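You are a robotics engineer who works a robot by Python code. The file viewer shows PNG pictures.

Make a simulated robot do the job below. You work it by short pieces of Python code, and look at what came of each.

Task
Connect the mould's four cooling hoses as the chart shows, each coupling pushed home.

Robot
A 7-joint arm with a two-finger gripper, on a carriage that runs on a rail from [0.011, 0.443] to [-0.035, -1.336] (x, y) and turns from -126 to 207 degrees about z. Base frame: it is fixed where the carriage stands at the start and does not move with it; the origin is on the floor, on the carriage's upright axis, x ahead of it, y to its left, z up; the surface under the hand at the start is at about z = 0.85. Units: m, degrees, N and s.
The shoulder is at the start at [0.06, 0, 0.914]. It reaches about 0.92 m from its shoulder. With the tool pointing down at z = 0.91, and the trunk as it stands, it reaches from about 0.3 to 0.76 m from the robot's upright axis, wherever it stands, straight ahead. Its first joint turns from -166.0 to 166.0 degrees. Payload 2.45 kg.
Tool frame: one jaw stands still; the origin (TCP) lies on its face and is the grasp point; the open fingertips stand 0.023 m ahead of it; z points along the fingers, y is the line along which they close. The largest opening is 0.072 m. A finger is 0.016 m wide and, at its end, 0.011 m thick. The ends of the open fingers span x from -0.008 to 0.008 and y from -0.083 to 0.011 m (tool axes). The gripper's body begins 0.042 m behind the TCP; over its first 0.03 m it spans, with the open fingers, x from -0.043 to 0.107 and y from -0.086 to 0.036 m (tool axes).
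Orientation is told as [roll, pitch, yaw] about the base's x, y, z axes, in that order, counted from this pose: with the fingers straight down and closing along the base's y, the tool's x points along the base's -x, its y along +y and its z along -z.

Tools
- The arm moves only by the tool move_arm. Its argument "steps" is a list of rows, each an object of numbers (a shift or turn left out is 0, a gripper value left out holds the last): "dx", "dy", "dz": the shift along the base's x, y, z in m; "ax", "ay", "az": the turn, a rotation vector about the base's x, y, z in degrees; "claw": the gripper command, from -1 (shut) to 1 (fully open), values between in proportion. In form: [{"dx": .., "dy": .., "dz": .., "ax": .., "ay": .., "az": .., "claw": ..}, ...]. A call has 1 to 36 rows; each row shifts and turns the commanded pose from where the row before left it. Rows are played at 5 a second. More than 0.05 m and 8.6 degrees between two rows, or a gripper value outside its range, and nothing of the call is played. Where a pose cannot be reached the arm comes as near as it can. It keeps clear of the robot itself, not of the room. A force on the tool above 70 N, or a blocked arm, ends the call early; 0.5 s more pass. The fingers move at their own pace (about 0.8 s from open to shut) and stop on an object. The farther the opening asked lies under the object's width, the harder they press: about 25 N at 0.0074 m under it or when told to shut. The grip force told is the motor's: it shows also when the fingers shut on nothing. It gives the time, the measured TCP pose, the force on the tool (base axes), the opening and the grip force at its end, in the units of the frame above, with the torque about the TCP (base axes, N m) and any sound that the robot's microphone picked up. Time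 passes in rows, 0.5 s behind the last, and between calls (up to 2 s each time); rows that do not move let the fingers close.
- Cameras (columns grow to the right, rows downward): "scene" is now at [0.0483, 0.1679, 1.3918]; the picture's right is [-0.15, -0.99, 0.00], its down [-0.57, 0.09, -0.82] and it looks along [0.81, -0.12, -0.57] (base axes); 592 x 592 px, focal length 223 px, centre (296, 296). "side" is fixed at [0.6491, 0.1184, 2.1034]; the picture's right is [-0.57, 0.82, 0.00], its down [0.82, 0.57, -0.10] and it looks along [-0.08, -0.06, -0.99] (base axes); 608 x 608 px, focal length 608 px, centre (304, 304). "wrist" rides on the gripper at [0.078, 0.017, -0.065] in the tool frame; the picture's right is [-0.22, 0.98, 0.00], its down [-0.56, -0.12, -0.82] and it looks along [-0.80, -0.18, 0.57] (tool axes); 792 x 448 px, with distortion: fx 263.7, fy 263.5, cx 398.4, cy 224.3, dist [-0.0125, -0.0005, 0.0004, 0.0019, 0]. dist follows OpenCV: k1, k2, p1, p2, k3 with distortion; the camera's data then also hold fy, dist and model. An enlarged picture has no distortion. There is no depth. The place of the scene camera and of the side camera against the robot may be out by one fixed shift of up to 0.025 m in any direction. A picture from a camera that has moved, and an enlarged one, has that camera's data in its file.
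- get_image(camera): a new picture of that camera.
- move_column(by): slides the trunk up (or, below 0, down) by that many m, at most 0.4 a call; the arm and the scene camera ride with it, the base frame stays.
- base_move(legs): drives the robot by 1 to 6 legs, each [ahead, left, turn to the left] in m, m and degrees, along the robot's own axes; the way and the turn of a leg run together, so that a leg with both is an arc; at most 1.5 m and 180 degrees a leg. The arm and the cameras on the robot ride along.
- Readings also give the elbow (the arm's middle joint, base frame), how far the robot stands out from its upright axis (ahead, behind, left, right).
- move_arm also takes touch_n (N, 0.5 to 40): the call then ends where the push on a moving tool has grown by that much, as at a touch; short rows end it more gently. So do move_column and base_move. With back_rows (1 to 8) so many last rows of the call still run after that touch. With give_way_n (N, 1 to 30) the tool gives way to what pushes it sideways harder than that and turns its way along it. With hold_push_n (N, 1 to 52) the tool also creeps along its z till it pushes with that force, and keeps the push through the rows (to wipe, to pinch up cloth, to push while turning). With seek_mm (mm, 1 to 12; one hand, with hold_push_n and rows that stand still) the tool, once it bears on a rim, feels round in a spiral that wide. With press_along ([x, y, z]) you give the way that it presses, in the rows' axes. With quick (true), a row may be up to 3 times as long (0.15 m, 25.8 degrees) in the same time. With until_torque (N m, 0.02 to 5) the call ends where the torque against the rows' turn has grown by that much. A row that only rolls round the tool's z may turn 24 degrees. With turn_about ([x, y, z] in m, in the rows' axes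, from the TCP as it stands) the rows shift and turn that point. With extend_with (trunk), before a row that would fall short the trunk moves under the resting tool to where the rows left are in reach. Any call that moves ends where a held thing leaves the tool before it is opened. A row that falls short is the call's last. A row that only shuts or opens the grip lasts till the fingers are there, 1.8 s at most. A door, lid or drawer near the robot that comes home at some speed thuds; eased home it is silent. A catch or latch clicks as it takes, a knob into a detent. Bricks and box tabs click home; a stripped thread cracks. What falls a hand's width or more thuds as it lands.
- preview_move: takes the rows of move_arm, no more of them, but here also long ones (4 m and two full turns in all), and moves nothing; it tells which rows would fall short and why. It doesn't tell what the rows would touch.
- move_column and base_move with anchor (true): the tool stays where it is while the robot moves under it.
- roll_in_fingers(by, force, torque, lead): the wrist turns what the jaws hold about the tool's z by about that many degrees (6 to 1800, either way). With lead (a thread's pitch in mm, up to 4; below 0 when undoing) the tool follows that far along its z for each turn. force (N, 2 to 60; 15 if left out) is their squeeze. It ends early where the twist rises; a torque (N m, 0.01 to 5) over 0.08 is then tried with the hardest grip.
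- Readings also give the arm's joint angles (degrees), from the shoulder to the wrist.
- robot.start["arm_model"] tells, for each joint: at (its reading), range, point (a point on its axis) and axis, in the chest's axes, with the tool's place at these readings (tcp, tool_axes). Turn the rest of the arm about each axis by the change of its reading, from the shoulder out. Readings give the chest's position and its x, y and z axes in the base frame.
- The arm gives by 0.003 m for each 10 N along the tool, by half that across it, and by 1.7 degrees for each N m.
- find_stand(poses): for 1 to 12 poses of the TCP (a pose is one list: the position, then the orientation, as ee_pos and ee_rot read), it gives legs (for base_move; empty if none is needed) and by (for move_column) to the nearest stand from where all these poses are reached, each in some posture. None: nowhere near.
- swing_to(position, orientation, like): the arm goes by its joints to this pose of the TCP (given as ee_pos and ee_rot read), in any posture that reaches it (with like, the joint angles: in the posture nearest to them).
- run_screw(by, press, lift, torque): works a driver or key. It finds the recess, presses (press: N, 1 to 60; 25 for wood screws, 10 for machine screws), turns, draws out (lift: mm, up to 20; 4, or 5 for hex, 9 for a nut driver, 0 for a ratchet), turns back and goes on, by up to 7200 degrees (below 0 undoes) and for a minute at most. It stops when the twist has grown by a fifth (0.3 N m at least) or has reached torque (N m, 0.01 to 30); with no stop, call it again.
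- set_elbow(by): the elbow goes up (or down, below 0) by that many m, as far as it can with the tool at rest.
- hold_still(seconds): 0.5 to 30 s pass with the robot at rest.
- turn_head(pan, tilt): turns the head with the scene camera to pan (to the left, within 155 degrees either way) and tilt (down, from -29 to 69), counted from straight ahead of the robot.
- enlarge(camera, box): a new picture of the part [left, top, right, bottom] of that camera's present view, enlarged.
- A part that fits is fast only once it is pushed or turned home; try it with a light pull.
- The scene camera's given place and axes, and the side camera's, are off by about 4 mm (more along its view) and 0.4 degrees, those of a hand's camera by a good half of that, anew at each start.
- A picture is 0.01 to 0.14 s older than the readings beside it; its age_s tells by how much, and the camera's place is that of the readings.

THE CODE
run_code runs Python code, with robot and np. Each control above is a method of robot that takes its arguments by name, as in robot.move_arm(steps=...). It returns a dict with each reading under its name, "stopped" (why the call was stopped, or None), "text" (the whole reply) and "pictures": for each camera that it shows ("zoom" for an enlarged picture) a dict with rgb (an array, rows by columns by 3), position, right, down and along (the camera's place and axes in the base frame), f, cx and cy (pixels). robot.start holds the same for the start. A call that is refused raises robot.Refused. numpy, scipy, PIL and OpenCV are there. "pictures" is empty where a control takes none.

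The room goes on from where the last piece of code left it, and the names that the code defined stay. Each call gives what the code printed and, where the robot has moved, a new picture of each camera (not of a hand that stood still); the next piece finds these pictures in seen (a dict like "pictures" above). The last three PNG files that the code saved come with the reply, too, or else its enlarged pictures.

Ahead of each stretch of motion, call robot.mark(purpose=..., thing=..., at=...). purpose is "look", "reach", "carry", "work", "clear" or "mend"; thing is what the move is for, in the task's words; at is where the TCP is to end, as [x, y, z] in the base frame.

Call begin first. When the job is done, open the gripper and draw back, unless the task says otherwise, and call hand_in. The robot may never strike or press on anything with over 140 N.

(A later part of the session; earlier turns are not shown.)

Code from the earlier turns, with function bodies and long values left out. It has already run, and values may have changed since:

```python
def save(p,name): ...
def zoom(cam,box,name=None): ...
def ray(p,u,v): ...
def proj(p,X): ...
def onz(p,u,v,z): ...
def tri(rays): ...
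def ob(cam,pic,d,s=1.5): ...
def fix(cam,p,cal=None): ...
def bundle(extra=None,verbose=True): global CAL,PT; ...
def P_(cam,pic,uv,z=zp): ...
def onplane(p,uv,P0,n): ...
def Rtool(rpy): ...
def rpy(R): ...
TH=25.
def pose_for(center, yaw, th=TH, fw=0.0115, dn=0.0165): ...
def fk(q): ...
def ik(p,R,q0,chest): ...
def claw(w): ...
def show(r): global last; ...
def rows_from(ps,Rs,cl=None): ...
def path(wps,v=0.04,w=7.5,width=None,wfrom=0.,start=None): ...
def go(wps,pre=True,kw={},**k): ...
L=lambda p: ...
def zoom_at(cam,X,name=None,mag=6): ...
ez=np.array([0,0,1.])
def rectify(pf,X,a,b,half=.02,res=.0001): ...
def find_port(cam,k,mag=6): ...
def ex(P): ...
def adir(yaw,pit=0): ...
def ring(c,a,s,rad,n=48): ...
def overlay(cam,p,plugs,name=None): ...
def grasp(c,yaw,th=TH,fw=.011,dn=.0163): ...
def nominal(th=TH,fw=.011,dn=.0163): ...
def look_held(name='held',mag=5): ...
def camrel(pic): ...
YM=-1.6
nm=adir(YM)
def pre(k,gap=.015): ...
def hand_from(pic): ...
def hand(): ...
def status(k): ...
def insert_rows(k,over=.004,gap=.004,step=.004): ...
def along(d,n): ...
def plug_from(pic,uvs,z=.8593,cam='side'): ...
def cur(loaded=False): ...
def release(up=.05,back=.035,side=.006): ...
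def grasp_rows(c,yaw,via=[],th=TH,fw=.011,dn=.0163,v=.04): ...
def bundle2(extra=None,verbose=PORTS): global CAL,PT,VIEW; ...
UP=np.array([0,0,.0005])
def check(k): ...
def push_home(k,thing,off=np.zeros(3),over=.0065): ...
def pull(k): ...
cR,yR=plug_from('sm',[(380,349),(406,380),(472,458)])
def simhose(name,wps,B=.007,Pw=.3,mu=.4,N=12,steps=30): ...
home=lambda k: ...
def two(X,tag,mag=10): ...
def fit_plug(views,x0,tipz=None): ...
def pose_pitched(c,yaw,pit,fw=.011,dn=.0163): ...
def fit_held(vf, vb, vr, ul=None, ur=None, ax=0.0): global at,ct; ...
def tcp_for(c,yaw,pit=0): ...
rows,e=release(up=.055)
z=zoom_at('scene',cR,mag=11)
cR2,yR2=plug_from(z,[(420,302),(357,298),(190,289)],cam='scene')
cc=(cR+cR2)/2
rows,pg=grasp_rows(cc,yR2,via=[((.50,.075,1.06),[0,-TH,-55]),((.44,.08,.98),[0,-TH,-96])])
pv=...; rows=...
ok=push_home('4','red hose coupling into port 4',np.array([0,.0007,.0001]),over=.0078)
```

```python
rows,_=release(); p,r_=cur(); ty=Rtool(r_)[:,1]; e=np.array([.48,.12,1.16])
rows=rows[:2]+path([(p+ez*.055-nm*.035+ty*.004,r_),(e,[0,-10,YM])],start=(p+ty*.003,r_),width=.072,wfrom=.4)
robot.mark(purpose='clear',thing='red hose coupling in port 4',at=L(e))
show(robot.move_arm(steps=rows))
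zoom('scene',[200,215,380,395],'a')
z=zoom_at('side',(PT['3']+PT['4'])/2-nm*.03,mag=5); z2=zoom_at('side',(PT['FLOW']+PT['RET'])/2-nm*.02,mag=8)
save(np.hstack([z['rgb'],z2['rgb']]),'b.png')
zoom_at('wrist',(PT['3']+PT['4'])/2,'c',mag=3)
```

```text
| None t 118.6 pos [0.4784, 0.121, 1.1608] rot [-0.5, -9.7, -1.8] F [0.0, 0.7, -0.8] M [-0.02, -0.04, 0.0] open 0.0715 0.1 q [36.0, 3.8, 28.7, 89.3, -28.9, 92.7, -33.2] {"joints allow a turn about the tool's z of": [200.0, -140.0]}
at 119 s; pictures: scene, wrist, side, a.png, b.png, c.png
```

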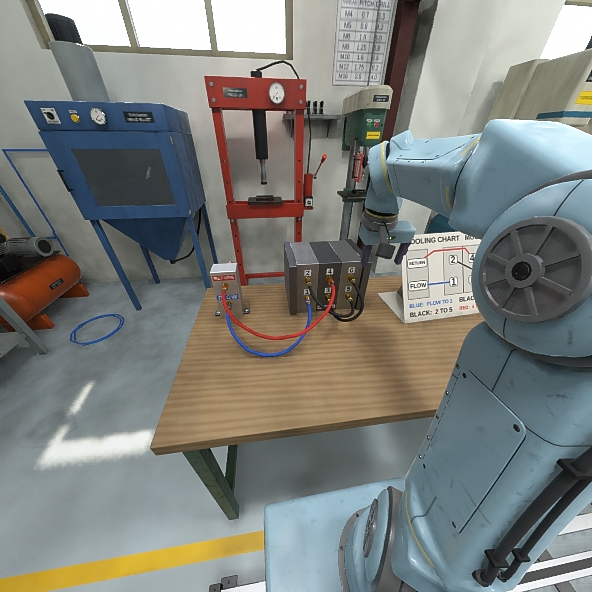

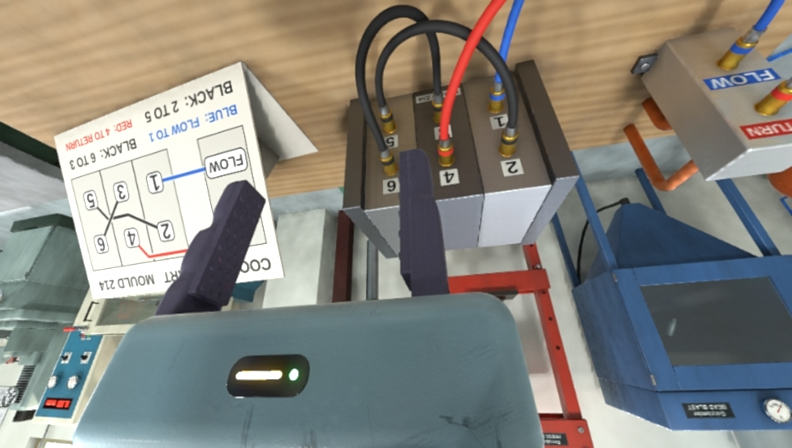

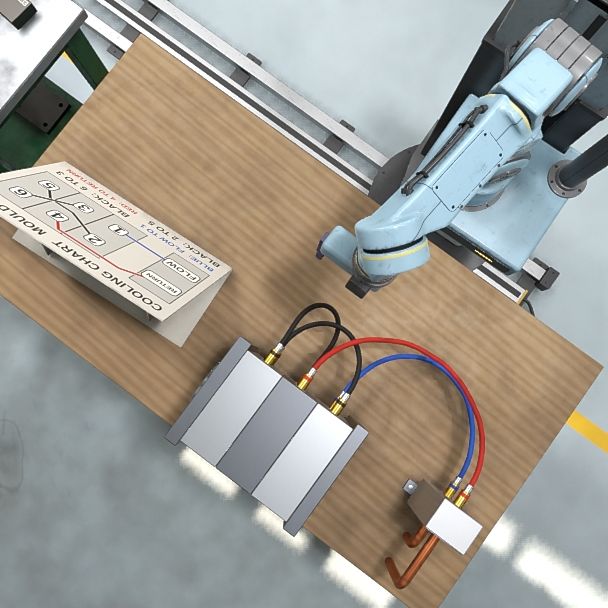

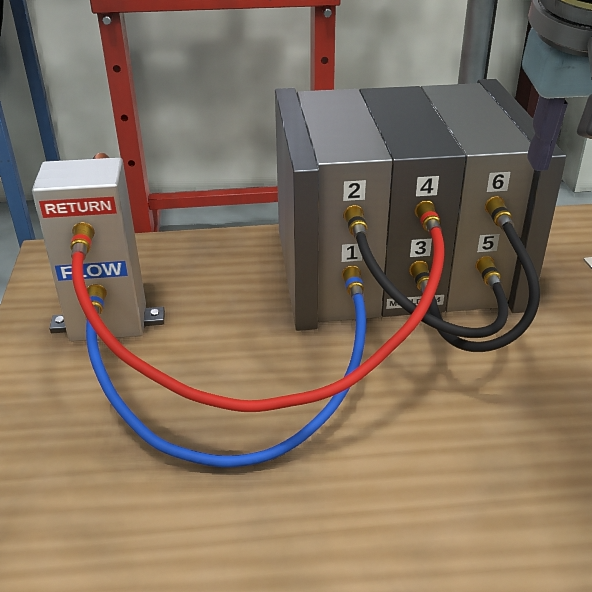

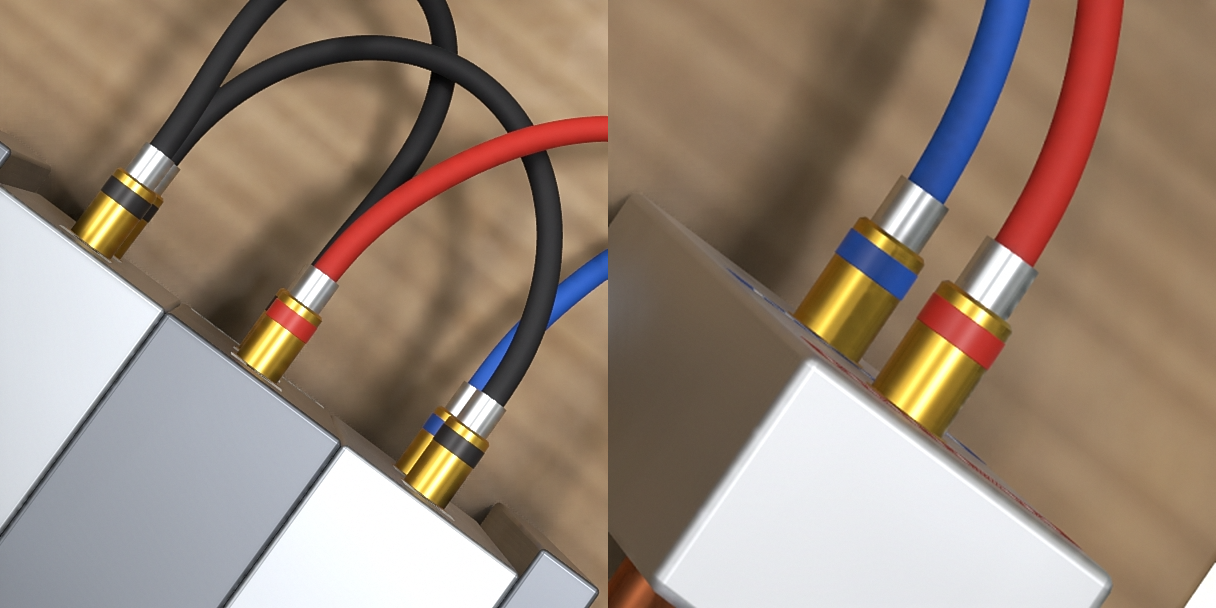

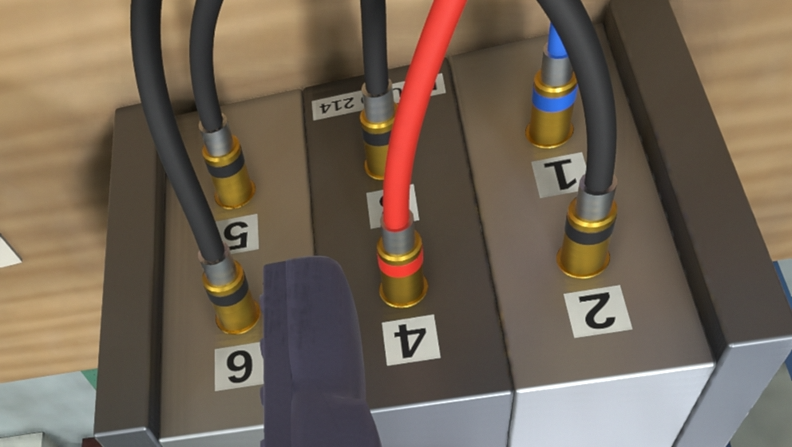

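Request:
hand_in()

```text
Handed in.
```

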